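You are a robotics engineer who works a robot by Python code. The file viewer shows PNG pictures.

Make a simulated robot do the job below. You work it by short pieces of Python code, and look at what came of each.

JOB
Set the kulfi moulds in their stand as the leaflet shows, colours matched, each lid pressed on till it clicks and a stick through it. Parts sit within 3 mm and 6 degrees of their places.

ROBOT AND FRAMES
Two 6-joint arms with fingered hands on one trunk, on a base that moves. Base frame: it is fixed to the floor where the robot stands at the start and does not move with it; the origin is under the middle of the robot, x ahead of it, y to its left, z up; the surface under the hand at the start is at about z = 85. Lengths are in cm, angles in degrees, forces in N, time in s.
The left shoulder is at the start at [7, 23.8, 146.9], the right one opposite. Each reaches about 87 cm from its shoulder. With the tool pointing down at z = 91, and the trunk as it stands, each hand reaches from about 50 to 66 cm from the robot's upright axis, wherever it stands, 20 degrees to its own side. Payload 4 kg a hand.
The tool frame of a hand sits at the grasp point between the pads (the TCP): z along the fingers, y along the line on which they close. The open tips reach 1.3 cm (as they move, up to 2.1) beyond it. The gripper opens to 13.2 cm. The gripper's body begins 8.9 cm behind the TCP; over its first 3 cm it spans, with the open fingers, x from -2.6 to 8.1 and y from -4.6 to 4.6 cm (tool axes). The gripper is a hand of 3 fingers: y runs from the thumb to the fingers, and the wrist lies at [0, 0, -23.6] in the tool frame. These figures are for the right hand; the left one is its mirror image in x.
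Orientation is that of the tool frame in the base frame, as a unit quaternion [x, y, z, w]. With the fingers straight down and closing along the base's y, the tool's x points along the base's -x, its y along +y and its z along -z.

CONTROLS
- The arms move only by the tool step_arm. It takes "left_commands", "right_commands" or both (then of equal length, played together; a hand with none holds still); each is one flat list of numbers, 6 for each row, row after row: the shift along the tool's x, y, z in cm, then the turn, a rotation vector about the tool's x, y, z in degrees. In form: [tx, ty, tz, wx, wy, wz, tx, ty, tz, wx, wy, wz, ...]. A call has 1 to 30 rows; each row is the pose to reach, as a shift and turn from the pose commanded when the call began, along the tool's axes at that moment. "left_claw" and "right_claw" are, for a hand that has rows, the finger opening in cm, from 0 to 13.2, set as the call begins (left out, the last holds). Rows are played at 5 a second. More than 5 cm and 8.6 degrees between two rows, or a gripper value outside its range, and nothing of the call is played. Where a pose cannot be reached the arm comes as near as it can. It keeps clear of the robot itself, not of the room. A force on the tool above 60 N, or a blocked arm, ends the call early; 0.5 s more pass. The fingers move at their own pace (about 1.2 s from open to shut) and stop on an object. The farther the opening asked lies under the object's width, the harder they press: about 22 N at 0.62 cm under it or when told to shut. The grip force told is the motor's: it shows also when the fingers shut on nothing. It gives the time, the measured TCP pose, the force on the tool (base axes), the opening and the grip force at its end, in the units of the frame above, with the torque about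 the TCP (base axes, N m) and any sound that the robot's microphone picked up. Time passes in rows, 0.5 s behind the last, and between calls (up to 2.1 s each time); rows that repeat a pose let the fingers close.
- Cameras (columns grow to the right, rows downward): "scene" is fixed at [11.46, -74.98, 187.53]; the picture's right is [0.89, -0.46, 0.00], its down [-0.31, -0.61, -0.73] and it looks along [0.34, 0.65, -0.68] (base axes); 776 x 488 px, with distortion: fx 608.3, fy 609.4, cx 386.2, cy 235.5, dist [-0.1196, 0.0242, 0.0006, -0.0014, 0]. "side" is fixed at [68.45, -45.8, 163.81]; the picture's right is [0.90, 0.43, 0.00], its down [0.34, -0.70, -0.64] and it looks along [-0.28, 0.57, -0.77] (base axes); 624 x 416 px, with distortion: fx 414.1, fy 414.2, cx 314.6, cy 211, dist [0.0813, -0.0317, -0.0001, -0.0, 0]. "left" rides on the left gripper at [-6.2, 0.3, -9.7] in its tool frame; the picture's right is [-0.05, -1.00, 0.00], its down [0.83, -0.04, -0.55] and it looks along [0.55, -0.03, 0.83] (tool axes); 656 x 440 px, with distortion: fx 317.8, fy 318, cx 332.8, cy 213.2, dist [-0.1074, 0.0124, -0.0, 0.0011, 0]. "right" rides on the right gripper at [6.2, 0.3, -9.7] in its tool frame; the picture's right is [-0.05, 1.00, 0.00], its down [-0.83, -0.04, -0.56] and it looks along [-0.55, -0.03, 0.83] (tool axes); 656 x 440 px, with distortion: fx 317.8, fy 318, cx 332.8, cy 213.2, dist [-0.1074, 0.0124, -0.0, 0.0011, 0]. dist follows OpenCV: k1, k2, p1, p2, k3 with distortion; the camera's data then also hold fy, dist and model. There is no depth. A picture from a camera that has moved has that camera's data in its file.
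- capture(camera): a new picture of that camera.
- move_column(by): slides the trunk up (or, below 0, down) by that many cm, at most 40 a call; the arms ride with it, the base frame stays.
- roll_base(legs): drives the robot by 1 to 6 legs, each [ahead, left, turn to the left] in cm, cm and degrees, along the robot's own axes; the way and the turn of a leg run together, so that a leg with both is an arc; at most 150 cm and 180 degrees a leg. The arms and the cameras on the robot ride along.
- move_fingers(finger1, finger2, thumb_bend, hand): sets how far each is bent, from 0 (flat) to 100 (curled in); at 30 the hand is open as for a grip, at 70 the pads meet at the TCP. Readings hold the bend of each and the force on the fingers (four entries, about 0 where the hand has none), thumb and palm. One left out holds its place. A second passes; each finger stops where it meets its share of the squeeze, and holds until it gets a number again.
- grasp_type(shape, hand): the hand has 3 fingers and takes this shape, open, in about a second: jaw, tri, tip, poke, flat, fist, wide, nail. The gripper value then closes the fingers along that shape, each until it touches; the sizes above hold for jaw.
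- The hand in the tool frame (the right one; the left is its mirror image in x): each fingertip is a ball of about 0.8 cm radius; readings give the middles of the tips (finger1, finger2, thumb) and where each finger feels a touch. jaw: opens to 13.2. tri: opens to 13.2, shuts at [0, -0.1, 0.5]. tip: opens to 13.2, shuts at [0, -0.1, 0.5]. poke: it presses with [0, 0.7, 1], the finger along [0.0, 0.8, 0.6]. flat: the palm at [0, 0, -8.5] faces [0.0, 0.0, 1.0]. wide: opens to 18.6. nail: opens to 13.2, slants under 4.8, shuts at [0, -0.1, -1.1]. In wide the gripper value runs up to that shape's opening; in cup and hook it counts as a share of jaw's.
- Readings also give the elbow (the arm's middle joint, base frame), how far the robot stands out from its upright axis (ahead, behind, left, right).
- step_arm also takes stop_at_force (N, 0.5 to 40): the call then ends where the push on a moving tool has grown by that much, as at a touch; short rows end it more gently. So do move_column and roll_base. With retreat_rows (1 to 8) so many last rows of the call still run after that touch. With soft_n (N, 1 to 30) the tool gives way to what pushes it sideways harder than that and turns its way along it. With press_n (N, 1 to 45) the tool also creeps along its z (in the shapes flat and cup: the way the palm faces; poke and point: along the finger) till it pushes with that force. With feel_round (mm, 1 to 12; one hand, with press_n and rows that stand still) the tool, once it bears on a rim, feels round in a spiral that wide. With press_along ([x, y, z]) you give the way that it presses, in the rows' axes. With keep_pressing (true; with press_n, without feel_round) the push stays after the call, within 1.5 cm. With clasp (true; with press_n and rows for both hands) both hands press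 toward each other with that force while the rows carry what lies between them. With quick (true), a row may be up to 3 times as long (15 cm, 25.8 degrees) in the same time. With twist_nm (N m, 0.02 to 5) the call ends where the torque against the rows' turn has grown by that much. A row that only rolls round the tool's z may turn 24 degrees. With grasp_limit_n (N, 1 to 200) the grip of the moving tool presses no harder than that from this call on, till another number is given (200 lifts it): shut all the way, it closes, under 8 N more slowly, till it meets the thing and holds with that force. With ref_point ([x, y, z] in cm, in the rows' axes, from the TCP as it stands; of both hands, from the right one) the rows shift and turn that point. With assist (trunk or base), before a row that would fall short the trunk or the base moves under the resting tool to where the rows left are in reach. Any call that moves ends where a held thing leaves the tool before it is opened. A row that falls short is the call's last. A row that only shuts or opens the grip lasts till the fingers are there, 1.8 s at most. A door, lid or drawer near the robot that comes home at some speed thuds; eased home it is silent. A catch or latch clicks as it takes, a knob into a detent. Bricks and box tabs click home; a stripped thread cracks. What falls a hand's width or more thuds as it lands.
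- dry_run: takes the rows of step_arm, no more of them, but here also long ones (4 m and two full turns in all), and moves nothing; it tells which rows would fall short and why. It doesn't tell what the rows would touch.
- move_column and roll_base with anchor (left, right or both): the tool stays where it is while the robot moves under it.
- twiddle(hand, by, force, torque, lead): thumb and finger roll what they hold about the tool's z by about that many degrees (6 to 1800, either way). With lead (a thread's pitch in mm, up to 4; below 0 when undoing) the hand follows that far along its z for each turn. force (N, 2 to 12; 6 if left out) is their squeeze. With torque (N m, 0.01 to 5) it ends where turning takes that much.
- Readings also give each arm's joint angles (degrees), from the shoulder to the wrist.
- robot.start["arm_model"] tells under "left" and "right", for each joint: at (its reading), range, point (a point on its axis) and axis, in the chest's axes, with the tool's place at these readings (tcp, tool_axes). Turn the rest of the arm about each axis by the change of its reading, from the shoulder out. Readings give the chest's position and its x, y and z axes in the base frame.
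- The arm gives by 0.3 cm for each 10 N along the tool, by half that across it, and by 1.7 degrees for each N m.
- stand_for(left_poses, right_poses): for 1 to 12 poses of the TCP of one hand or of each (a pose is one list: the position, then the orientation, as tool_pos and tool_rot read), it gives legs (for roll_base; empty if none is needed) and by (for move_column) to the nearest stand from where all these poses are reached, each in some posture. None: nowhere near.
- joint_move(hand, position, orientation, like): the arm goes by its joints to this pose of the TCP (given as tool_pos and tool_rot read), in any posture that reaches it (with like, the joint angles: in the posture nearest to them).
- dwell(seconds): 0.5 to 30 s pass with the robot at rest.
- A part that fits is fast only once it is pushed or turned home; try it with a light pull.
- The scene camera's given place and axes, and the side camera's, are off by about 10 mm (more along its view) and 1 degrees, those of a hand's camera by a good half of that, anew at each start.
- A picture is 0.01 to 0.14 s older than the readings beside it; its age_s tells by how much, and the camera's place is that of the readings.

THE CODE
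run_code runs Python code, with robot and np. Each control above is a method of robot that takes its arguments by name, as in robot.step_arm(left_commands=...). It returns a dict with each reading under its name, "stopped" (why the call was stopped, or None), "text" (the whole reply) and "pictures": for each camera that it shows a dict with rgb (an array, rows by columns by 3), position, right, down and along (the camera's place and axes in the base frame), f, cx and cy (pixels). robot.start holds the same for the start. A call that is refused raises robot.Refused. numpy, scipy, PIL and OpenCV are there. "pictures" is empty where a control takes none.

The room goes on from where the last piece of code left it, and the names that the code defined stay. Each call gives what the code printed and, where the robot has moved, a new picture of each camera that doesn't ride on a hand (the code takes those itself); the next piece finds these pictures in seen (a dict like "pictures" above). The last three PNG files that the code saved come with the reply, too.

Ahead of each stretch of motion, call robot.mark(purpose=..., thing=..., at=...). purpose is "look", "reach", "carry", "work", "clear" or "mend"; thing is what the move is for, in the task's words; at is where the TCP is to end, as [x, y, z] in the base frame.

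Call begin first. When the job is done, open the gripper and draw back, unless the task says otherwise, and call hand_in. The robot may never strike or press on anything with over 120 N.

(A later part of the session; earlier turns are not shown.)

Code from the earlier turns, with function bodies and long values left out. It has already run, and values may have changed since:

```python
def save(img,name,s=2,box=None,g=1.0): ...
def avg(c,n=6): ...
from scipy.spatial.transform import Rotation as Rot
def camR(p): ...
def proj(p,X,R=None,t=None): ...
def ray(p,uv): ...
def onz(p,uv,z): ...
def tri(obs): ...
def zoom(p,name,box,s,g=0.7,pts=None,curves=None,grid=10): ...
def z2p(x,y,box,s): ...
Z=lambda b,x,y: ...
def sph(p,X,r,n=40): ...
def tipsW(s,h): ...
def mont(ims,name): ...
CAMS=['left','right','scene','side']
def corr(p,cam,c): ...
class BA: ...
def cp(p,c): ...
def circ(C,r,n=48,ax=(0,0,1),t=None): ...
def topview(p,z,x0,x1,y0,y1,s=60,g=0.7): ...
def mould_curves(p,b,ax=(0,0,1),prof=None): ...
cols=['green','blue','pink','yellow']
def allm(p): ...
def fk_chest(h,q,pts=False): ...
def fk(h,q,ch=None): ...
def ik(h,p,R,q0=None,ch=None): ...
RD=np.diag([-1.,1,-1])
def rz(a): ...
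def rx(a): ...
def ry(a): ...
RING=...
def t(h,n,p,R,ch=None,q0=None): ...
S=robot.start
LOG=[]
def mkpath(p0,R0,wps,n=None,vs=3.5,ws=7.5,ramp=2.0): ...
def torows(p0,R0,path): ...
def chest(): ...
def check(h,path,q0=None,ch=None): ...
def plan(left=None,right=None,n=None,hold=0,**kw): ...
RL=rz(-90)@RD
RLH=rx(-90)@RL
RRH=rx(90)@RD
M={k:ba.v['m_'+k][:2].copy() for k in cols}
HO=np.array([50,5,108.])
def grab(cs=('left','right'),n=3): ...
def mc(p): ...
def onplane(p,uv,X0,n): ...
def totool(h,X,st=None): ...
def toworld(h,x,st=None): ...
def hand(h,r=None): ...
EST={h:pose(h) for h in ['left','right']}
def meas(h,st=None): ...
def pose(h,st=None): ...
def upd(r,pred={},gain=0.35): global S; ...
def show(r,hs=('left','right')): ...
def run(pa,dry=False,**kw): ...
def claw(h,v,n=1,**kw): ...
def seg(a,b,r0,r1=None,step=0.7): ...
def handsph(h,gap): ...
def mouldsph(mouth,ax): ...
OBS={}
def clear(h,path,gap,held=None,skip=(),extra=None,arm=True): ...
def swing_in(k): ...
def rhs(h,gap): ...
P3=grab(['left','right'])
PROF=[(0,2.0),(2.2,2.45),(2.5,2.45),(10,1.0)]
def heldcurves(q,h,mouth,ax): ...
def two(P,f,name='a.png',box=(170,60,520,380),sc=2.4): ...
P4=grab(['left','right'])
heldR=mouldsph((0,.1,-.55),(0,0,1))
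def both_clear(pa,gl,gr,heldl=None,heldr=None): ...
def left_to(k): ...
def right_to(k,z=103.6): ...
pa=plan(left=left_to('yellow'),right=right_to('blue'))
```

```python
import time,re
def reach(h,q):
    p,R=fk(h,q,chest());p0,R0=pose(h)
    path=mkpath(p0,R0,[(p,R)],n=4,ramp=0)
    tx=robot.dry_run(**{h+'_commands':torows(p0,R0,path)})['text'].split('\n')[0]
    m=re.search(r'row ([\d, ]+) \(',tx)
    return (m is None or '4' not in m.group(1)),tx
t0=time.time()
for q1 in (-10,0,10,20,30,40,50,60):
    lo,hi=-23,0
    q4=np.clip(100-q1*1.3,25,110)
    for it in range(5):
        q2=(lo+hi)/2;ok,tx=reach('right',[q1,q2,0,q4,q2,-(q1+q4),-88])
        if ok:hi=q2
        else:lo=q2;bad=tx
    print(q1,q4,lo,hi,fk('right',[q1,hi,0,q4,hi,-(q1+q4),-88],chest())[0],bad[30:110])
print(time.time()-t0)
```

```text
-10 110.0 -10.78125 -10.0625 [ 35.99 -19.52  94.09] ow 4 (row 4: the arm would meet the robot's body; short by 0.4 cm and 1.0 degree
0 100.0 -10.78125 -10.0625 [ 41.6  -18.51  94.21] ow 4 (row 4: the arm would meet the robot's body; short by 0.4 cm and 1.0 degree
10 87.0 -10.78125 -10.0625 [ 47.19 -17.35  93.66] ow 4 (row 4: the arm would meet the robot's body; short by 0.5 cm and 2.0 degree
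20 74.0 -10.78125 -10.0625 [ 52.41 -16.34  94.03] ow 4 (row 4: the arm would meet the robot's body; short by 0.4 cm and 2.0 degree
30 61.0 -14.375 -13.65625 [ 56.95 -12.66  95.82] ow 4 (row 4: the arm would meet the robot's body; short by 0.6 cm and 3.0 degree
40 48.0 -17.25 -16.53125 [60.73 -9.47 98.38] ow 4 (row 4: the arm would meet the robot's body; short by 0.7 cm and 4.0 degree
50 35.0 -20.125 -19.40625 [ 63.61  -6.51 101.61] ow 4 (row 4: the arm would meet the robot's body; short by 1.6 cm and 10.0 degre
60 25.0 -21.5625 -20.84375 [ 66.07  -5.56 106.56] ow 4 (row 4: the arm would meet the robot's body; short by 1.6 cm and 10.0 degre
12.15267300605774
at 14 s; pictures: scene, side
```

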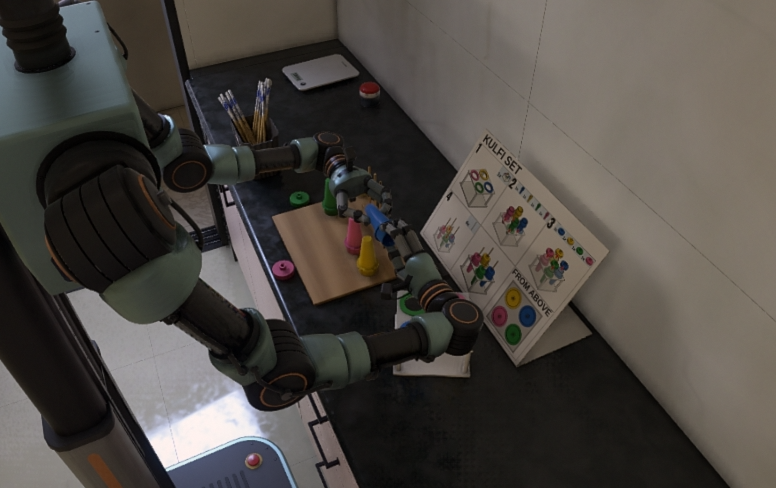

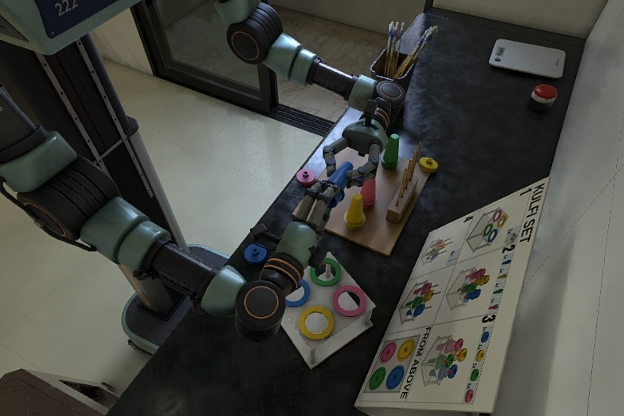

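```python
def q2lim(q1):return np.interp(q1,[20,30,40,50,60,90],[-10.3,-13.9,-16.8,-19.6,-21,-21])
def chest_at(x,y,hd,dz):
    R=rz(hd);return [np.array([x,y,0])+R@np.array([.43,.1,146.85+dz]),R]
def margin(h,p,R,ch,q0=None):
    q,e=ik(h,np.array(p,float),R,q0 if q0 is not None else ([35,-10,0,50,-10,-90,0] if h=='left' else [35,-10,0,50,-10,-90,-88]),ch)
    return (min(q[1]-q2lim(q[0]),114.5-abs(q[5]),(q[3]-12)/3) if e<.05 else -5-e),q
def ev(x,y,dz,tilt=0):
    ch=chest_at(x,y,0,dz);o={}
    o['my']=margin('left',[*M['yellow'],92.8],rx(-tilt)@RL,ch)[0];o['my+']=margin('left',[*M['yellow'],98],rx(-tilt-5)@RL,ch)[0]
    o['mp']=margin('left',[*M['pink'],92.8],RL,ch)[0];o['mg']=margin('left',[*M['green'],92.8],RL,ch)[0]
    for k in cols:
        o[k]=margin('right',[*RING[k],95.6],RD,ch)[0];o[k+'+']=margin('right',[*RING[k],103],RD,ch)[0]
    return o
res=[]
for x in(-5,-7,-9):
  for dz in(2.5,0,-4,-8):
    for y in(2,4,6):
        o=ev(x,y,dz);res.append((x,y,dz,o))
        print(x,y,dz,' '.join('%s %.1f'%kv for kv in o.items()))
```

```text
-5 2 2.5 my 0.3 my+ -0.1 mp 7.1 mg 11.7 green 0.3 green+ -2.3 blue 1.9 blue+ 0.5 pink -6.0 pink+ 7.7 yellow 9.9 yellow+ 11.1
-5 4 2.5 my -1.1 my+ -1.9 mp 5.2 mg 12.1 green 1.9 green+ -0.3 blue 4.1 blue+ 3.2 pink -5.8 pink+ 8.6 yellow 10.2 yellow+ 13.3
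-5 6 2.5 my -2.2 my+ -3.6 mp 3.4 mg 12.4 green 3.6 green+ 1.8 blue 6.5 blue+ 6.0 pink -5.7 pink+ 9.2 yellow 10.3 yellow+ 15.6
-5 2 0 my -0.9 my+ -0.8 mp 6.3 mg 14.0 green -0.8 green+ -2.8 blue 1.3 blue+ 0.3 pink -5.3 pink+ 8.6 yellow 11.7 yellow+ 11.1
-5 4 0 my -2.5 my+ -2.7 mp 4.3 mg 14.4 green 1.0 green+ -0.8 blue 3.7 blue+ 3.2 pink -5.1 pink+ 10.2 yellow 12.5 yellow+ 13.2
-5 6 0 my -3.9 my+ -4.6 mp 2.4 mg 14.6 green 2.8 green+ 1.4 blue 6.2 blue+ 5.6 pink 0.9 pink+ 11.1 yellow 12.6 yellow+ 13.1
-5 2 -4 my -2.4 my+ -1.6 mp 5.5 mg 16.9 green -2.1 green+ -3.4 blue 0.6 blue+ 0.3 pink 6.7 pink+ 8.0 yellow 11.2 yellow+ 7.1
-5 4 -4 my -4.2 my+ -3.8 mp 3.3 mg 17.2 green -0.1 green+ -1.2 blue 3.3 blue+ -0.2 pink 7.7 pink+ 9.8 yellow 13.4 yellow+ 6.9
-5 6 -4 my -5.8 my+ -5.8 mp 1.2 mg 17.5 green 1.9 green+ 1.1 blue 6.0 blue+ -5.1 pink 8.3 pink+ 11.7 yellow 15.4 yellow+ 6.8
-5 2 -8 my -3.6 my+ -2.1 mp 5.1 mg 13.8 green -2.9 green+ -3.6 blue 0.3 blue+ -6.7 pink 8.4 pink+ 7.9 yellow 11.1 yellow+ 1.3
-5 4 -8 my -5.5 my+ -4.5 mp 2.7 mg 13.2 green -0.9 green+ -1.3 blue 3.2 blue+ -7.0 pink 10.1 pink+ 8.7 yellow 12.3 yellow+ 1.0
-5 6 -8 my -7.3 my+ -6.6 mp 0.4 mg 12.9 green 1.4 green+ -5.1 blue 4.7 blue+ -7.2 pink 11.5 pink+ 8.1 yellow 12.2 yellow+ 0.9
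-7 2 2.5 my 3.3 my+ 2.3 mp 9.2 mg 7.9 green 3.2 green+ 0.3 blue 4.1 blue+ 2.7 pink -7.2 pink+ -5.2 yellow 4.8 yellow+ 12.8
-7 4 2.5 my 2.3 my+ 0.6 mp 7.5 mg 8.5 green 4.5 green+ 2.1 blue 6.2 blue+ 5.2 pink -7.0 pink+ -5.1 yellow 5.2 yellow+ 13.0
-7 6 2.5 my 1.9 my+ -0.9 mp 6.0 mg 8.9 green 6.1 green+ 4.0 blue 8.4 blue+ 7.8 pink -6.8 pink+ 2.2 yellow 5.4 yellow+ 13.0
-7 2 0 my 1.7 my+ 1.6 mp 8.3 mg 10.9 green 1.9 green+ -0.3 blue 3.5 blue+ 2.6 pink -6.4 pink+ 4.1 yellow 8.5 yellow+ 12.8
-7 4 0 my 0.4 my+ -0.2 mp 6.5 mg 11.4 green 3.4 green+ 1.6 blue 5.7 blue+ 5.2 pink -6.3 pink+ 5.5 yellow 8.8 yellow+ 14.5
-7 6 0 my -0.7 my+ -1.9 mp 4.8 mg 11.7 green 5.1 green+ 3.6 blue 8.0 blue+ 7.6 pink -6.1 pink+ 6.4 yellow 8.9 yellow+ 14.5
-7 2 -4 my 0.1 my+ 0.7 mp 7.4 mg 14.3 green 0.5 green+ -0.8 blue 2.8 blue+ 2.4 pink -5.4 pink+ 8.2 yellow 12.1 yellow+ 10.4
-7 4 -4 my -1.5 my+ -1.2 mp 5.4 mg 14.7 green 2.3 green+ 1.2 blue 5.3 blue+ 1.8 pink -5.3 pink+ 9.0 yellow 12.3 yellow+ 10.1
-7 6 -4 my -2.9 my+ -3.1 mp 3.4 mg 14.9 green 4.1 green+ 3.3 blue 7.8 blue+ 1.3 pink -5.1 pink+ 9.6 yellow 12.4 yellow+ 10.0
-7 2 -8 my -1.1 my+ 0.3 mp 6.9 mg 16.4 green -0.4 green+ -1.0 blue 2.6 blue+ -6.1 pink 5.0 pink+ 9.5 yellow 12.8 yellow+ 4.5
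-7 4 -8 my -2.8 my+ -1.9 mp 4.7 mg 15.9 green 1.5 green+ 1.2 blue 5.2 blue+ -6.4 pink 6.2 pink+ 11.0 yellow 14.8 yellow+ 4.2
-7 6 -8 my -4.4 my+ -3.8 mp 2.6 mg 15.5 green 3.6 green+ 1.8 blue 6.7 blue+ -6.6 pink 7.0 pink+ 11.6 yellow 14.8 yellow+ 4.1
-9 2 2.5 my -5.3 my+ 4.9 mp 4.5 mg -5.1 green -5.1 green+ 3.0 blue 6.3 blue+ 4.8 pink -8.3 pink+ -6.4 yellow -5.8 yellow+ 9.0
-9 4 2.5 my -5.6 my+ 3.4 mp 3.2 mg 0.8 green 3.0 green+ 4.5 blue 8.2 blue+ 7.1 pink -8.1 pink+ -6.2 yellow -5.7 yellow+ 9.2
-9 6 2.5 my -5.9 my+ 2.1 mp -0.4 mg 2.5 green 4.9 green+ 6.3 blue 10.3 blue+ 9.5 pink -8.0 pink+ -6.1 yellow -5.7 yellow+ 9.3
-9 2 0 my 4.9 my+ 4.0 mp 8.7 mg 6.5 green 5.1 green+ 2.4 blue 5.6 blue+ 4.6 pink -7.6 pink+ -5.9 yellow -0.4 yellow+ 10.9
-9 4 0 my 3.6 my+ 2.4 mp 8.0 mg 7.3 green 6.3 green+ 4.0 blue 7.7 blue+ 7.0 pink -7.4 pink+ -5.7 yellow 1.1 yellow+ 11.1
-9 6 0 my -5.1 my+ 1.0 mp 7.1 mg 7.7 green 7.7 green+ 5.9 blue 9.9 blue+ 9.5 pink -7.3 pink+ -5.5 yellow 1.6 yellow+ 11.2
-9 2 -4 my 2.8 my+ 3.1 mp 9.4 mg 11.1 green 3.2 green+ 1.8 blue 4.9 blue+ 4.5 pink -6.6 pink+ -5.2 yellow 8.1 yellow+ 13.2
-9 4 -4 my 1.4 my+ 1.3 mp 7.6 mg 11.6 green 4.8 green+ 3.6 blue 7.2 blue+ 4.1 pink -6.4 pink+ 0.3 yellow 8.4 yellow+ 13.4
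-9 6 -4 my 0.3 my+ -0.3 mp 5.8 mg 11.9 green 6.4 green+ 5.5 blue 9.5 blue+ 3.7 pink -6.3 pink+ 3.0 yellow 8.5 yellow+ 13.4
-9 2 -8 my 1.5 my+ 2.6 mp 8.8 mg 14.1 green 2.2 green+ 1.6 blue 4.6 blue+ -5.3 pink -5.8 pink+ 4.8 yellow 11.3 yellow+ 8.2
-9 4 -8 my -0.1 my+ 0.7 mp 6.8 mg 14.4 green 3.9 green+ 3.5 blue 7.0 blue+ -5.5 pink -5.6 pink+ 6.1 yellow 11.5 yellow+ 8.0
-9 6 -8 my -1.5 my+ -1.1 mp 4.9 mg 14.7 green 5.8 green+ 4.7 blue 9.0 blue+ -5.7 pink -5.4 pink+ 6.9 yellow 11.6 yellow+ 7.8
at 14 s; pictures: none, as the robot has not moved
```

```python
def dr(h,wps,n=8):
    p0,R0=pose(h);path=[]
    a,Ra=p0,R0
    for w in wps:path+=mkpath(a,Ra,[w],n=2,ramp=0);a,Ra=w
    return robot.dry_run(**{h+'_commands':torows(p0,R0,path)})['text'].split('\n')[0][:230]
for sh in [np.array([7.5,-3,0]),np.array([8,-2.5,0])]:
    print(sh)
    print('my',dr('left',[(np.array([*M['yellow'],100])+sh,rx(-8)@RL),(np.array([*M['yellow'],97])+sh,RL),(np.array([*M['yellow'],92.8])+sh,RL)]))
    for k in cols:print(k,dr('right',[(np.array([*RING[k],103.6])+sh,RD),(np.array([*RING[k],95.4])+sh,RD)]))
print(robot.stand_for(left_poses=[[*M['yellow'],92.8,*Rot.from_matrix(RL).as_quat()]],right_poses=[[*RING[k],95.5,0,1,0,0] for k in cols])['text'])
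```

```text
[ 7.5 -3.   0. ]
my left hand would fall short: row 4, 5, 6 (row 4: the arm would meet the robot's body; short by 1.4 cm and 4.0 degrees; another posture of the arm reaches the last pose; with assist the robot looks for a place from which the rows ar
green every row is in reach
blue every row is in reach
pink right hand would fall short: row 3, 4 (row 3: the arm is stretched; short by 2.1 cm and 0.0 degrees; the last pose is in reach with the trunk moved by -10.0 cm; with assist the robot looks for a place from which the rows are in re
yellow every row is in reach
[ 8.  -2.5  0. ]
my every row is in reach
green every row is in reach
blue every row is in reach
pink right hand would fall short: row 3, 4 (row 3: the arm is stretched; short by 3.6 cm and 0.0 degrees; the last pose is in reach with the trunk moved by -10.0 cm; with assist the robot looks for a place from which the rows are in re
yellow every row is in reach
legs: None
by: None
at 14 s; pictures: scene, side
```

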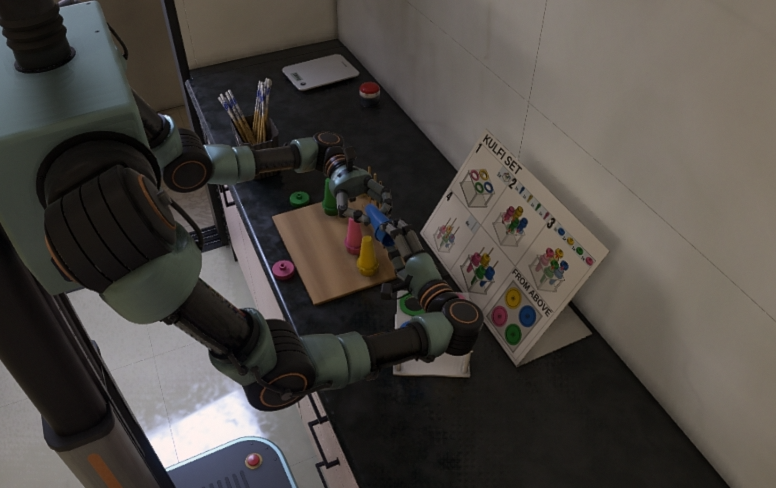

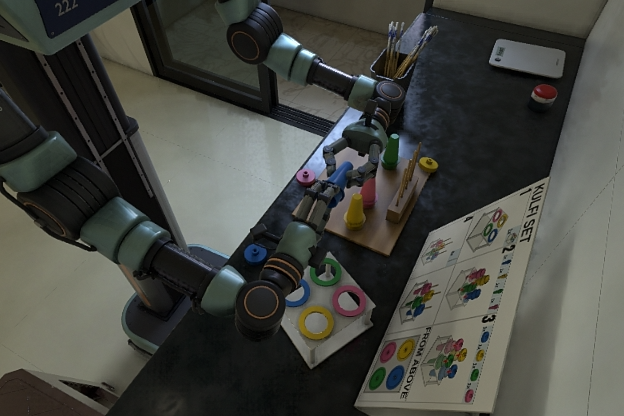

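```python
robot.mark(purpose='carry',thing='blue mould',at=[*map(float,RING['blue']),95.5])
claw('left',4.6)
def base(legs,**kw):
    r=robot.roll_base(legs=legs,**kw);upd(r,gain=1.0);show(r);print(r['robot x, y, heading'],r['chest position'],r['chest axes']);return r
base([[-8,2.3,0]])
P5=grab(CAMS)
def ringc(q):return [proj(q,circ([*RING[k],93.8],r,32)) for k in cols for r in(2.08,3.1)]
two(P5,lambda q:heldcurves(q,'right',(0,.1,-.55),(0,0,1))+mc(q)+ringc(q),box=(0,0,656,440),sc=1.4)
```

```text
t 14.8 stopped None
  left [ 49.97   4.98 108.04] est [ 49.98   4.98 108.03] z [-0.001, -1.0, 0.001] F [0.4, 0.5, 0.4] T [-0.03, -0.03, 0.01] gap 4.44 grip 0.1 q [ 18.   6.   0.  61.  95. -93. -12.]
  extra {'left_mean force': [-0.01, -0.08, -0.17], 'right_mean force': [-0.1, -0.03, -0.1]}
  tips [[-1.25, 3.13, 0.48], [1.13, 3.12, 0.57], [0.01, -3.16, 0.38]] ff [0.0, 0.0, 0.0, 0.1, 0.1, 0.0] {}
t 16.5 stopped None
  left [ 41.75   7.38 108.11] est [ 41.75   7.38 108.11] z [-0.002, -1.0, 0.002] F [-0.5, 0.0, -0.7] T [-0.02, -0.01, 0.02] gap 4.48 grip 0.1 q [ 18.   6.   0.  61.  95. -93. -12.]
  right [ 41.6    0.84 108.11] est [ 41.6    0.84 108.11] z [0.007, 1.0, -0.007] F [-1.4, 0.6, -0.5] T [0.0, -0.03, -0.01] gap 3.4 grip 14.3 q [  17.    2.    0.   62.   91.  -90. -101.]
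[-8.37, 2.29, -0.1] [-8.27, 2.47, 146.82] [[1.0, -0.0018, 0.0004], [0.0018, 1.0, -0.0008], [-0.0004, 0.0008, 1.0]]
at 16 s; pictures: scene, side, a.png
```

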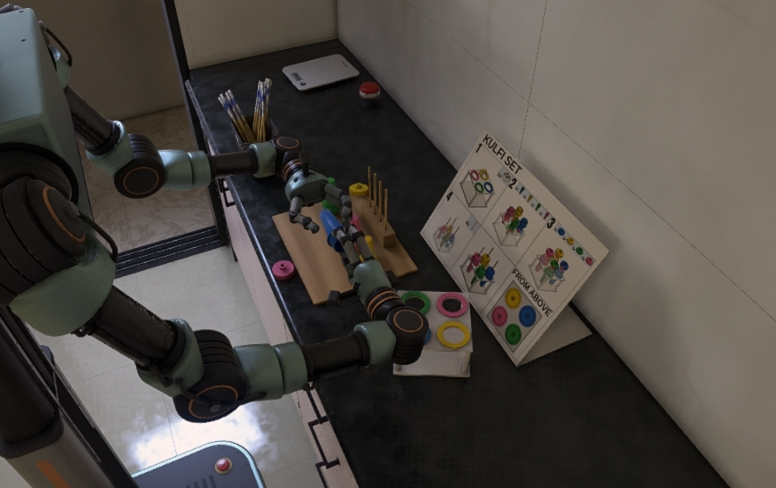

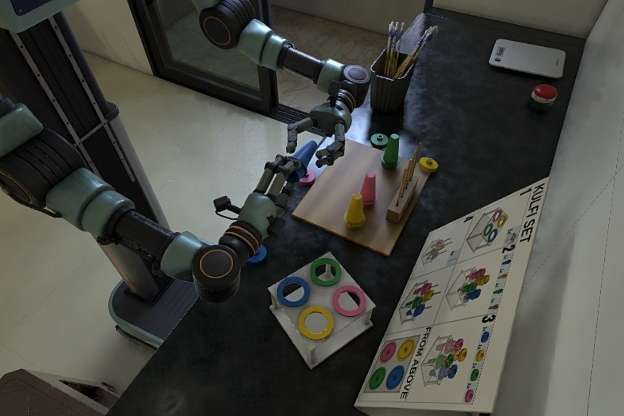

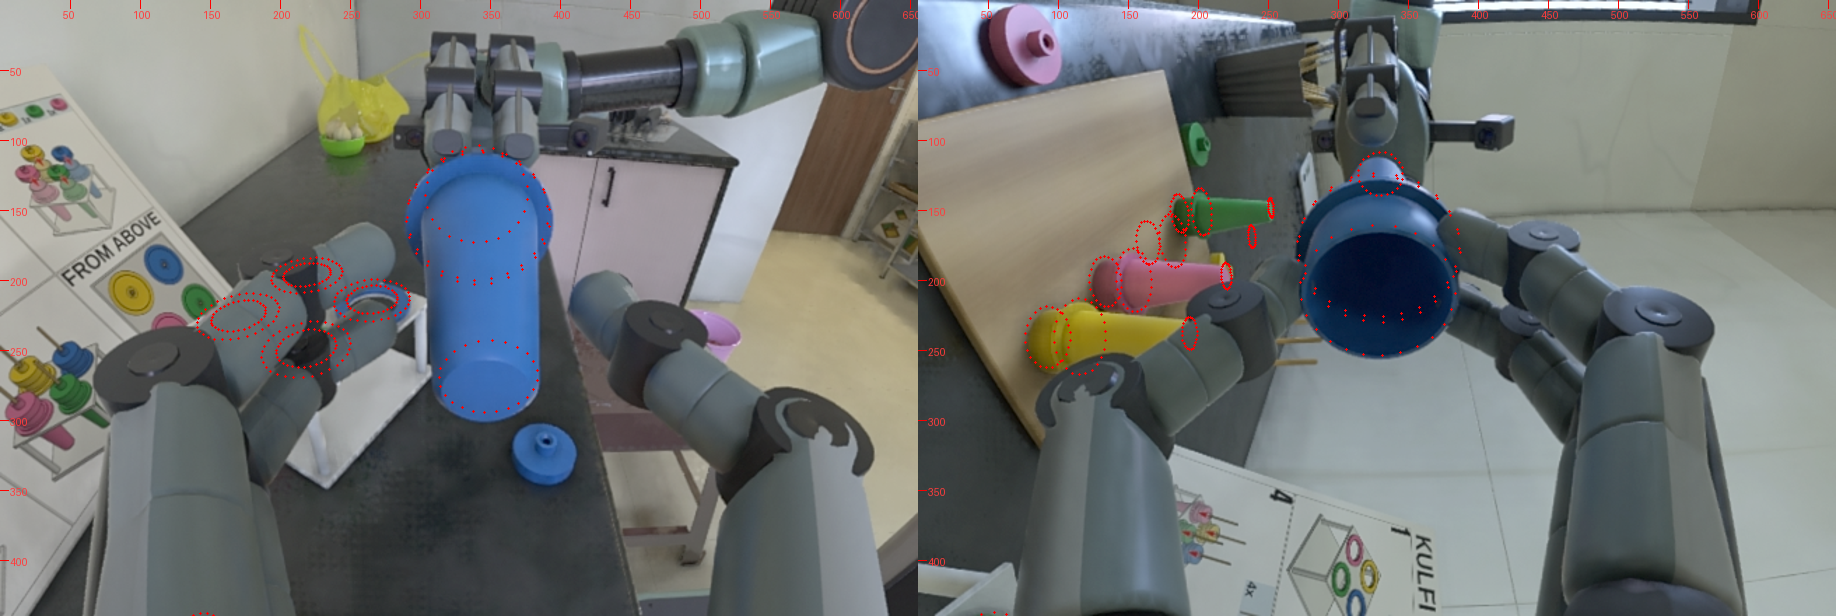

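```python
del OBS['mblue']
def left_to(k):
    x,y=M[k];p,_=pose('left')
    return [(p+[0,3,0],RLH),([(p[0]+x)/2+1,max(p[1]+5,y-(y-p[1])*.3),105.5],rx(-40)@RL),([x-.2,y+.1,99],rx(-4 if k=='yellow' else 0)@RL),([x,y,96],RL),([x,y,92.8],RL)]
def right_to(k,z=103.6,zm=107.5):
    x,y=RING[k];y-=.1;p,_=pose('right')
    return [(p+[0,-3.5,0],RRH),([(p[0]+x)/2+1,min(y+1,-9),zm],rx(40)@RD),([x,y,z],RD)]
pa=plan(left=left_to('yellow'),right=right_to('blue'))
clear('left',pa['left'],4.6);clear('right',pa['right'],3.4,heldR);both_clear(pa,4.6,3.4,None,heldR)
def go(pa,**kw):
    a={h+'_commands':torows(*pose(h),x) for h,x in pa.items()}
    tx=robot.dry_run(**a)['text']
    if not tx.startswith('every row is in reach'):
        print('NOT RUN:',tx)
        for h,x in pa.items():check(h,x)
        raise RuntimeError('reach')
    return run(pa,**kw)
go(pa)
P6=grab(CAMS)
two(P6,lambda q:heldcurves(q,'right',(0,.1,-.55),(0,0,1))+mc(q)+ringc(q),box=(100,0,560,440),sc=2)
```

```text
clear left zmin 91.5 {'myellow': (np.float64(0.8), 16, [-0.0, -3.0, 1.0])}
  clear right zmin 93.8 {'ringblue': (np.float64(1.3), 15, [0.0, 0.0, 9.0])}
  between hands [ 1.   2.9  6.2  8.7 10.6 12.3 13.8 15.2 16.4 17.5 18.5 17.4 15.2 13.1 11.8 11.7 11.7]
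t 20.9 stopped None
  left [51.68 11.6  92.65] est [51.49 11.69 92.75] z [-0.003, 0.0, -1.0] F [0.1, -0.4, -1.0] T [0.0, 0.0, 0.03] gap 4.52 grip 0.0 q [ 41. -14.   0.  38. -11. -79.  11.]
  right [ 49.47 -14.02 103.4 ] est [ 49.16 -13.91 103.53] z [0.0, 0.0, -1.0] F [0.6, 0.1, -0.2] T [0.01, -0.01, 0.01] gap 3.33 grip 9.7 q [  31.  -10.    0.   74.   -9. -106.  -87.]
at 21 s; pictures: scene, side, a.png
```

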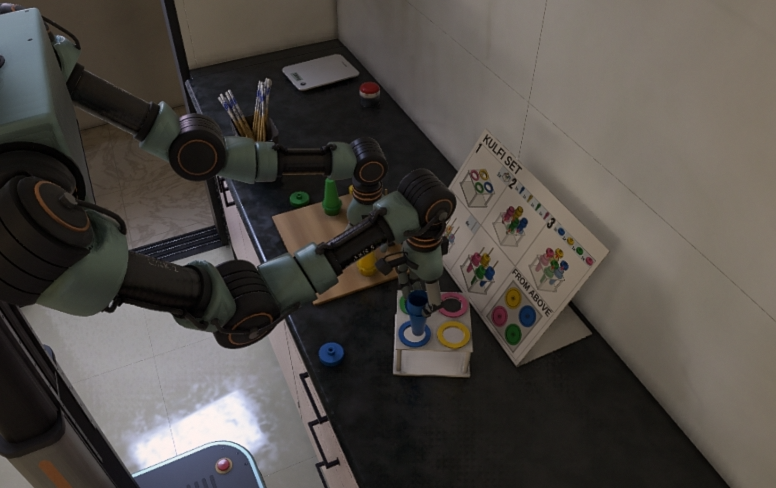

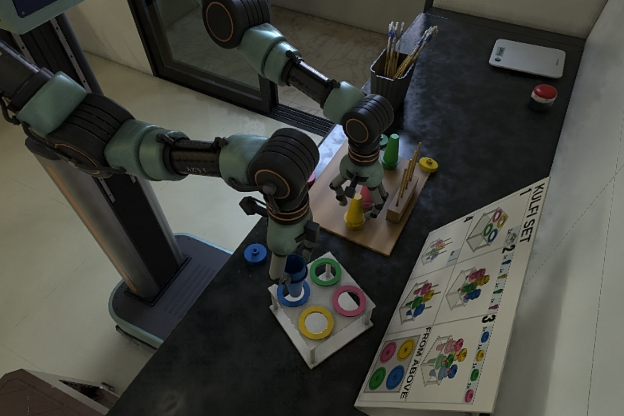

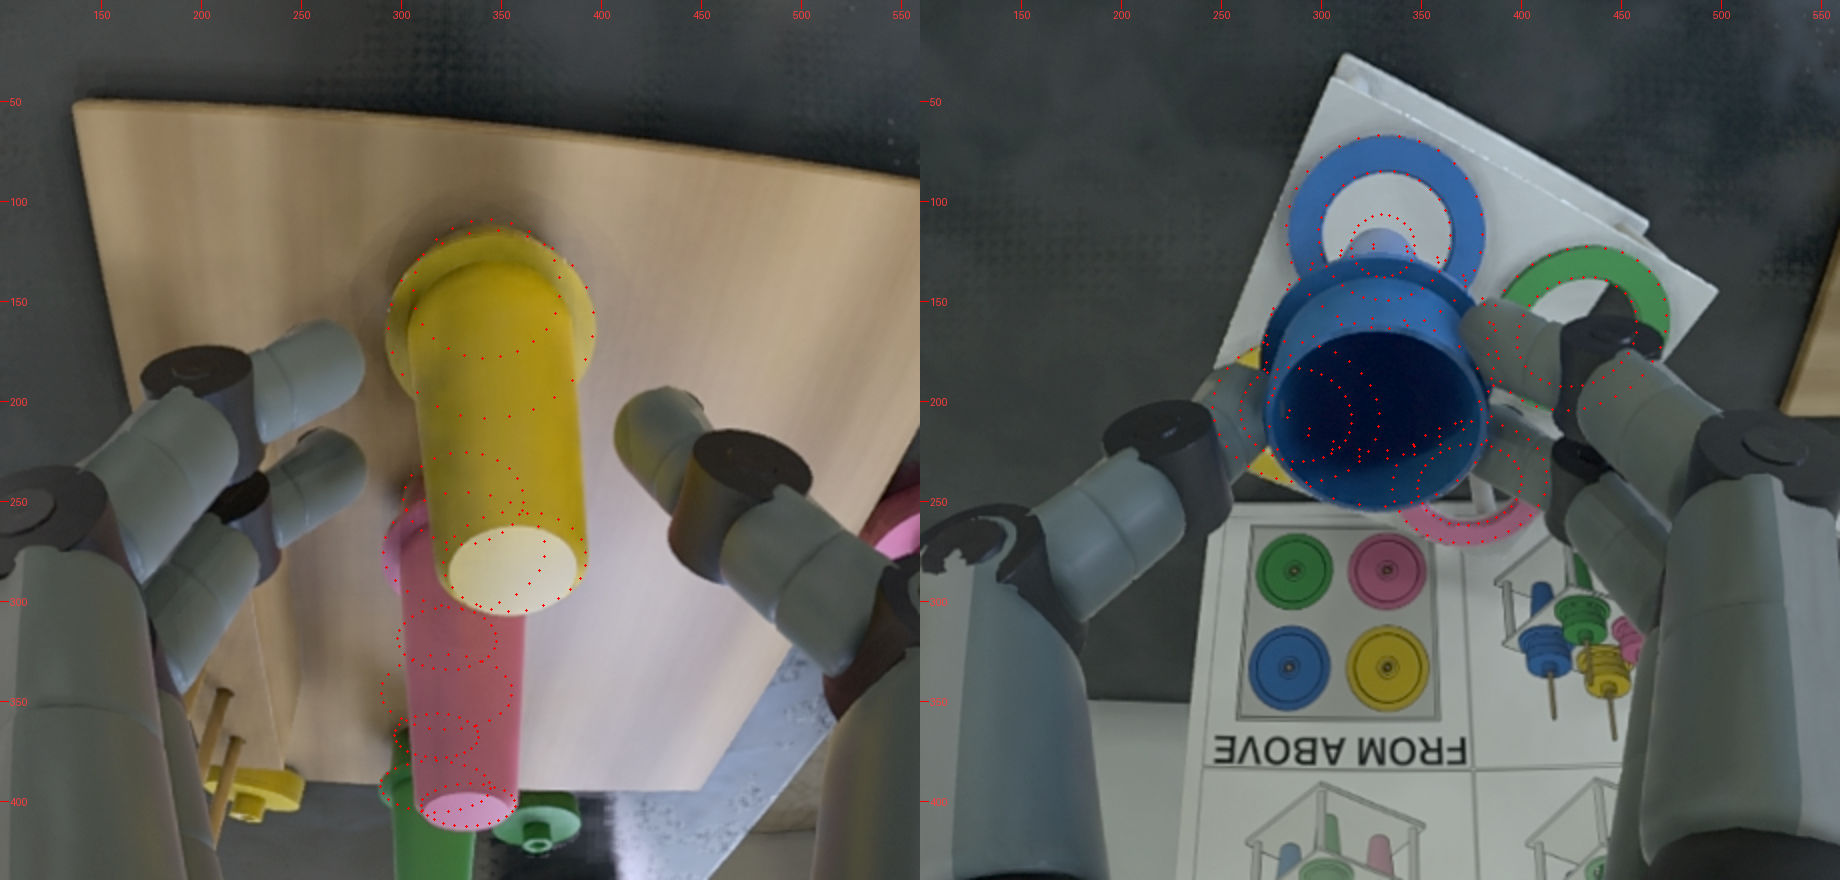

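```python
def upd(r,pred={},gain=0.75):
    global S
    S=r;LOG.append(r)
    for h in ['left','right']:
        p,R=pred.get(h,EST[h]);pm,Rm=meas(h,r)
        g=max(gain,0.75)
        if np.linalg.norm(pm-p)>0.4:g=1.0
        d=Rot.from_matrix(Rm@R.T).as_rotvec()
        gr=1.0 if np.degrees(np.linalg.norm(d))>1.0 or gain==1 else 0.6
        EST[h]=(p+g*(pm-p),Rot.from_rotvec(gr*d).as_matrix()@R)
    r['est']=dict(EST)
for h in EST:EST[h]=(meas(h)[0],EST[h][1])
x,y=RING['blue']
go(plan(right=[([x-.12,y-.1,100],RD),([x-.1,y-.1,95.3],RD)],vs=1.2,ramp=1),stop_at_force=3.5);hand('right')
P7=grab(['right','side'])
q=cp(P7['right'],'right');q2=cp(P7['side'],'side')
seat=lambda q,k:mould_curves(q,[*RING[k],96.3],(0,0,-1),PROF[:3])
mont([[zoom(q,None,(170,40,500,340),3,curves=seat(q,'blue')+ringc(q),grid=50),zoom(q2,None,(255,240,385,370),6,curves=seat(q2,'blue'))]],'a.png')
```

```text
t 24.9 stopped stopped in row 8 (right hand): the force on the tool changed by as much as was asked; the commanded pose now lies on the row's line, as far along as the tool got
  right [ 48.67 -13.84  95.71] est [ 48.67 -13.84  95.71] z [-0.002, 0.0, -1.0] F [1.1, 0.4, 0.7] T [0.02, 0.0, -0.02] gap 3.33 grip 12.5 q [ 29.  -9.   0.  65.  -8. -94. -86.]
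  extra {'stopped in row 8 (right hand)': "the force on the tool changed by as much as was asked; the commanded pose now lies on the row's line, as far along as the tool got"}
  tips [[1.16, 2.48, 0.43], [-1.2, 2.45, 0.46], [0.02, -2.63, 0.43]] ff [5.2, 6.2, 0.0, 0.0, 10.6, 0.0] {'right_touch': [[0.89, 1.88, 0.52], [-0.98, 2.01, 0.48], [-0.21, -1.99, 0.4]]}
at 25 s; pictures: scene, side, a.png
```

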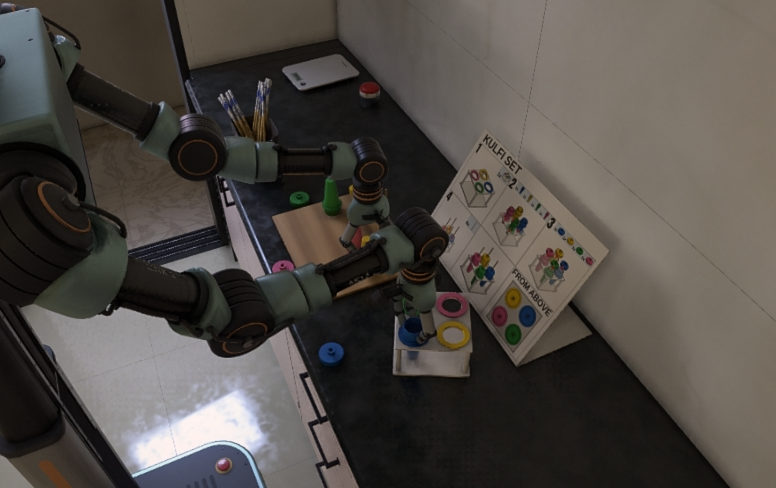

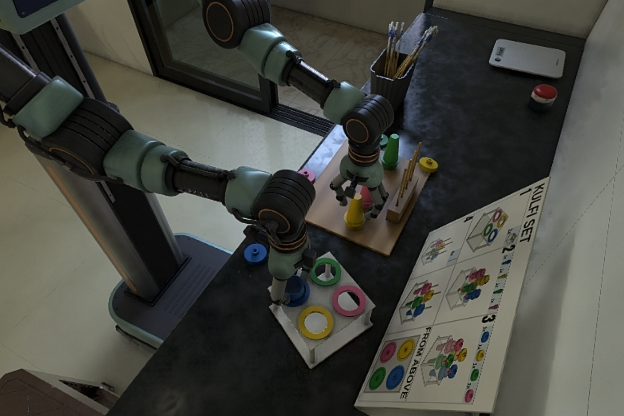

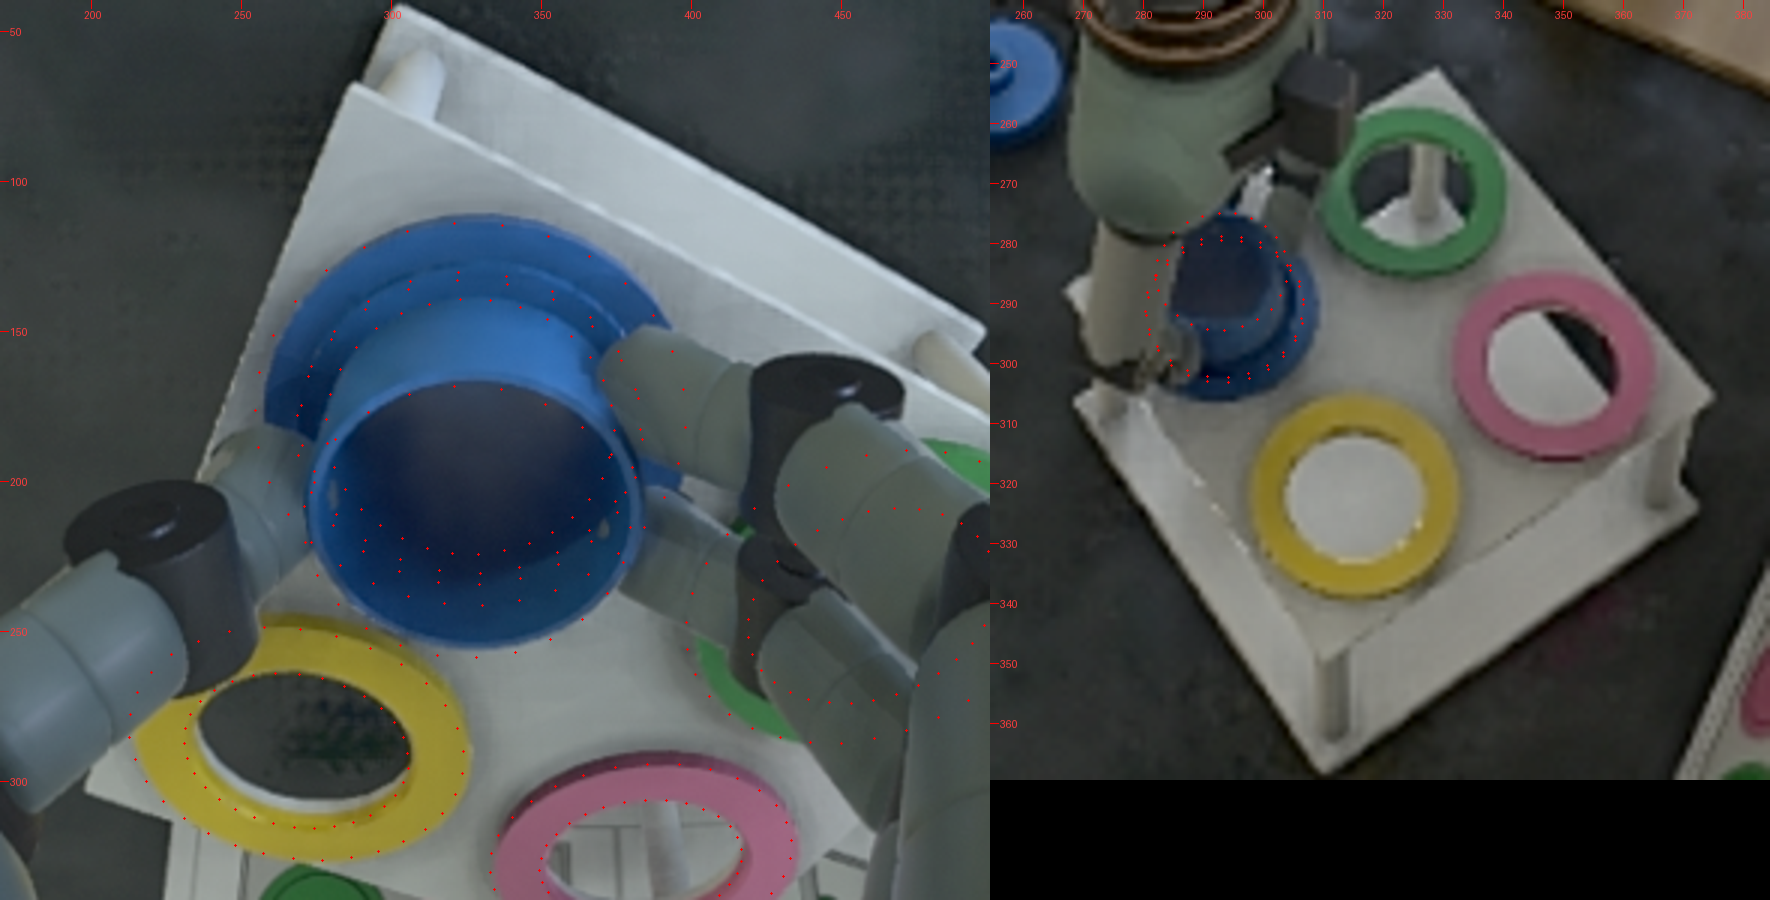

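```python
def claws(l,r_,n=2,**kw):
    r=robot.step_arm(left_commands=[0.]*6*n,right_commands=[0.]*6*n,left_claw=l,right_claw=r_,**kw);upd(r);show(r);hand('left');hand('right');return r
robot.mark(purpose='reach',thing='yellow mould',at=[*map(float,M['yellow']),92.8])
claws(0,5.3,grasp_limit_n=13)
OBS['pblue']=mouldsph([*RING['blue'],96.3],(0,0,-1));del OBS['myellow']
HO=np.array([45.5,7,110.])
def meet(k):
    (x,y,z),_=pose('left');pr,_=pose('right');L=z-85.76
    wl=[([x-.6,y,98],rx(-2 if k=='yellow' else 0)@RL),([x-3,max(y-(y-HO[1])*.12,12),104.8],rx(-20)@RL),([HO[0]+.5,HO[1]+(y-HO[1])*.35+1,109.5],rx(-65)@RL),(HO,RLH)]
    G=HO+[0,-L+.55,-.08]
    wr=[(pr+[0,0,3.5],RD),([(pr[0]+G[0])/2,min(-9,pr[1]),106],rx(35)@RD),(G+[0,-5,0],RRH),(G,RRH)]
    a=mkpath(*pose('left'),wl);b=mkpath(*pose('right'),wr);n=max(len(a)+2,len(b))
    a=mkpath(*pose('left'),wl,n-2);b=mkpath(*pose('right'),wr,n)
    pa={'left':a+[a[-1]]*2,'right':b};hl=mouldsph((0,0,L),(0,0,-1))
    clear('left',pa['left'],2.2,hl);clear('right',pa['right'],6.0);both_clear(pa,2.2,6.0,hl,None)
    return pa,L
pa,L=meet('yellow');run(pa,dry=True)
```

```text
t 26.6 stopped None
  left [51.67 11.59 92.66] est [51.68 11.59 92.66] z [-0.003, 0.0, -1.0] F [0.0, 0.9, 0.2] T [0.03, 0.0, -0.03] gap 2.04 grip 8.8 q [ 41. -14.   0.  38. -11. -79.  11.]
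  right [ 48.65 -13.83  95.71] est [ 48.66 -13.83  95.71] z [0.0, 0.0, -1.0] F [-0.4, 0.2, -0.4] T [0.01, 0.04, -0.02] gap 5.25 grip 0.1 q [ 29.  -9.   0.  65.  -8. -94. -86.]
  extra {'left_mean force': [0.12, -0.04, 0.18], 'right_mean force': [0.36, 0.02, 0.37]}
  tips [[-1.24, 1.8, 0.52], [1.17, 1.88, 0.5], [0.05, -1.93, 0.45]] ff [3.4, 4.7, 0.1, 0.0, 8.0, 0.0] {'left_touch': [[-0.82, 1.31, 0.53], [0.84, 1.52, 0.54], [0.01, -1.2, 0.54]]}
  tips [[1.24, 3.35, 0.47], [-1.19, 3.38, 0.48], [-0.06, -3.5, 0.38]] ff [0.0, 0.0, 0.1, 0.0, 0.0, 0.1] {}
  clear left zmin 86.1 {'mpink': (np.float64(2.5), 0, [2.0, 0.0, 5.0])}
  clear right zmin 94.8 {'ringgreen': (np.float64(1.3), 0, [-1.0, 4.0, 1.0]), 'ringblue': (np.float64(1.3), 0, [-1.0, 4.0, 1.0]), 'pblue': (np.float64(1.1), 0, [-1.0, 4.0, 1.0])}
  between hands [10.4 10.5 11.5 14.  16.6 17.5 16.9 16.1 15.  13.8 12.6 11.3  9.8  7.9  5.3  2.2  1.1  1. ]
  left n 18 maxerr 0.00 bad [] qmin [  23.  -15.    0.   38.  -11. -105.  -11.] qmax [ 41.   7.   0.  80.  94. -81.  11.]
  right n 18 maxerr 0.00 bad [] qmin [  25.  -10.    0.   52.   -9. -106. -102.] qmax [ 30.  14.   0.  79.  96. -91. -82.]
["left hand would fall short: row 3 (row 3: the arm would meet the robot's body; short by 1.4 cm and 1.0 degrees; another posture of the arm reaches the last pose; with assist the robot looks for a place from which the rows are in reach)"]
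at 27 s; pictures: scene, side
```

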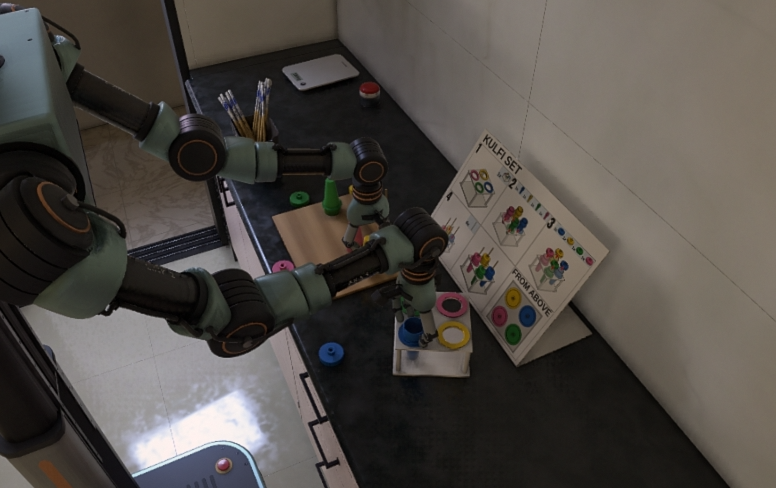

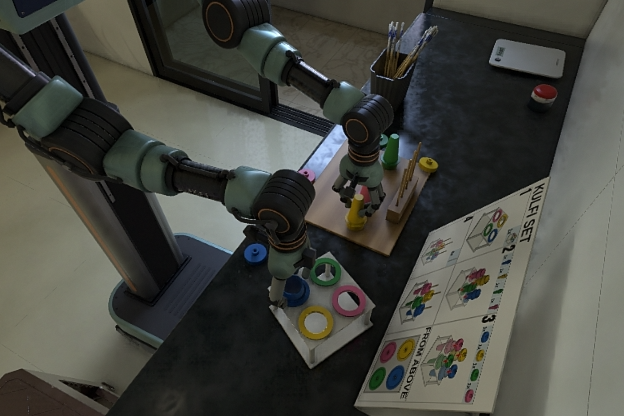

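```python
def meet(k):
    (x,y,z),_=pose('left');pr,_=pose('right');L=z-85.76;Y=k=='yellow'
    wl=[([x-(0 if Y else .6),y+(.4 if Y else 0),98],rx(-8 if Y else 0)@RL),([x-(2 if Y else 3),max(y-(y-HO[1])*.12,12),104.8],rx(-27 if Y else -20)@RL),([HO[0]+.5,HO[1]+(y-HO[1])*.35+1,109.5],rx(-65)@RL),(HO,RLH)]
    G=HO+[0,-L+.55,-.08]
    wr=[(pr+[0,0,3.5],rx(2)@RD),([(pr[0]+G[0])/2,min(-9,pr[1]),106],rx(35)@RD),(G+[0,-5,0],RRH),(G,RRH)]
    a=mkpath(*pose('left'),wl);b=mkpath(*pose('right'),wr);n=max(len(a)+3,len(b))
    a=mkpath(*pose('left'),wl,n-3);b=mkpath(*pose('right'),wr,n)
    pa={'left':a+[a[-1]]*3,'right':b};hl=mouldsph((0,0,L),(0,0,-1))
    clear('left',pa['left'],2.2,hl);clear('right',pa['right'],6.0);both_clear(pa,2.2,6.0,hl,None)
    return pa,L
pa,L=meet('yellow')
robot.mark(purpose='carry',thing='yellow mould',at=HO.tolist())
go(pa,right_claw=6.0)
P8=grab(['left','right'])
two(P8,lambda q:heldcurves(q,'left',(0,.1,L),(0,0,-1)))
print(totool('right',toworld('left',(0,.1,L))))
```

```text
clear left zmin 86.1 {'mpink': (np.float64(2.5), 0, [2.0, 0.0, 5.0])}
  clear right zmin 94.8 {'ringgreen': (np.float64(1.3), 0, [-1.0, 4.0, 1.0]), 'ringblue': (np.float64(1.3), 0, [-1.0, 4.0, 1.0]), 'pblue': (np.float64(1.1), 0, [-1.0, 4.0, 1.0])}
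  between hands [10.8 11.8 13.8 16.2 17.5 16.9 16.1 15.1 13.9 12.7 11.5 10.2  8.7  7.1  4.9  2.2  1.1  1. ]
t 31.1 stopped None
  left [ 45.41   6.86 110.13] est [ 45.43   6.9  110.1 ] z [0.004, -1.0, -0.002] F [-0.2, 0.5, 0.1] T [-0.01, -0.03, 0.0] gap 2.0 grip 13.0 q [ 24.   5.   0.  56.  94. -92. -10.]
  right [ 45.59   0.74 110.03] est [ 45.57   0.72 110.  ] z [-0.004, 1.0, 0.0] F [1.0, 0.3, -0.2] T [-0.02, -0.02, 0.0] gap 6.0 grip 0.0 q [  24.    2.    0.   55.   91.  -91. -100.]
[ 0.02  0.09 -0.72]
at 31 s; pictures: scene, side, a.png
```

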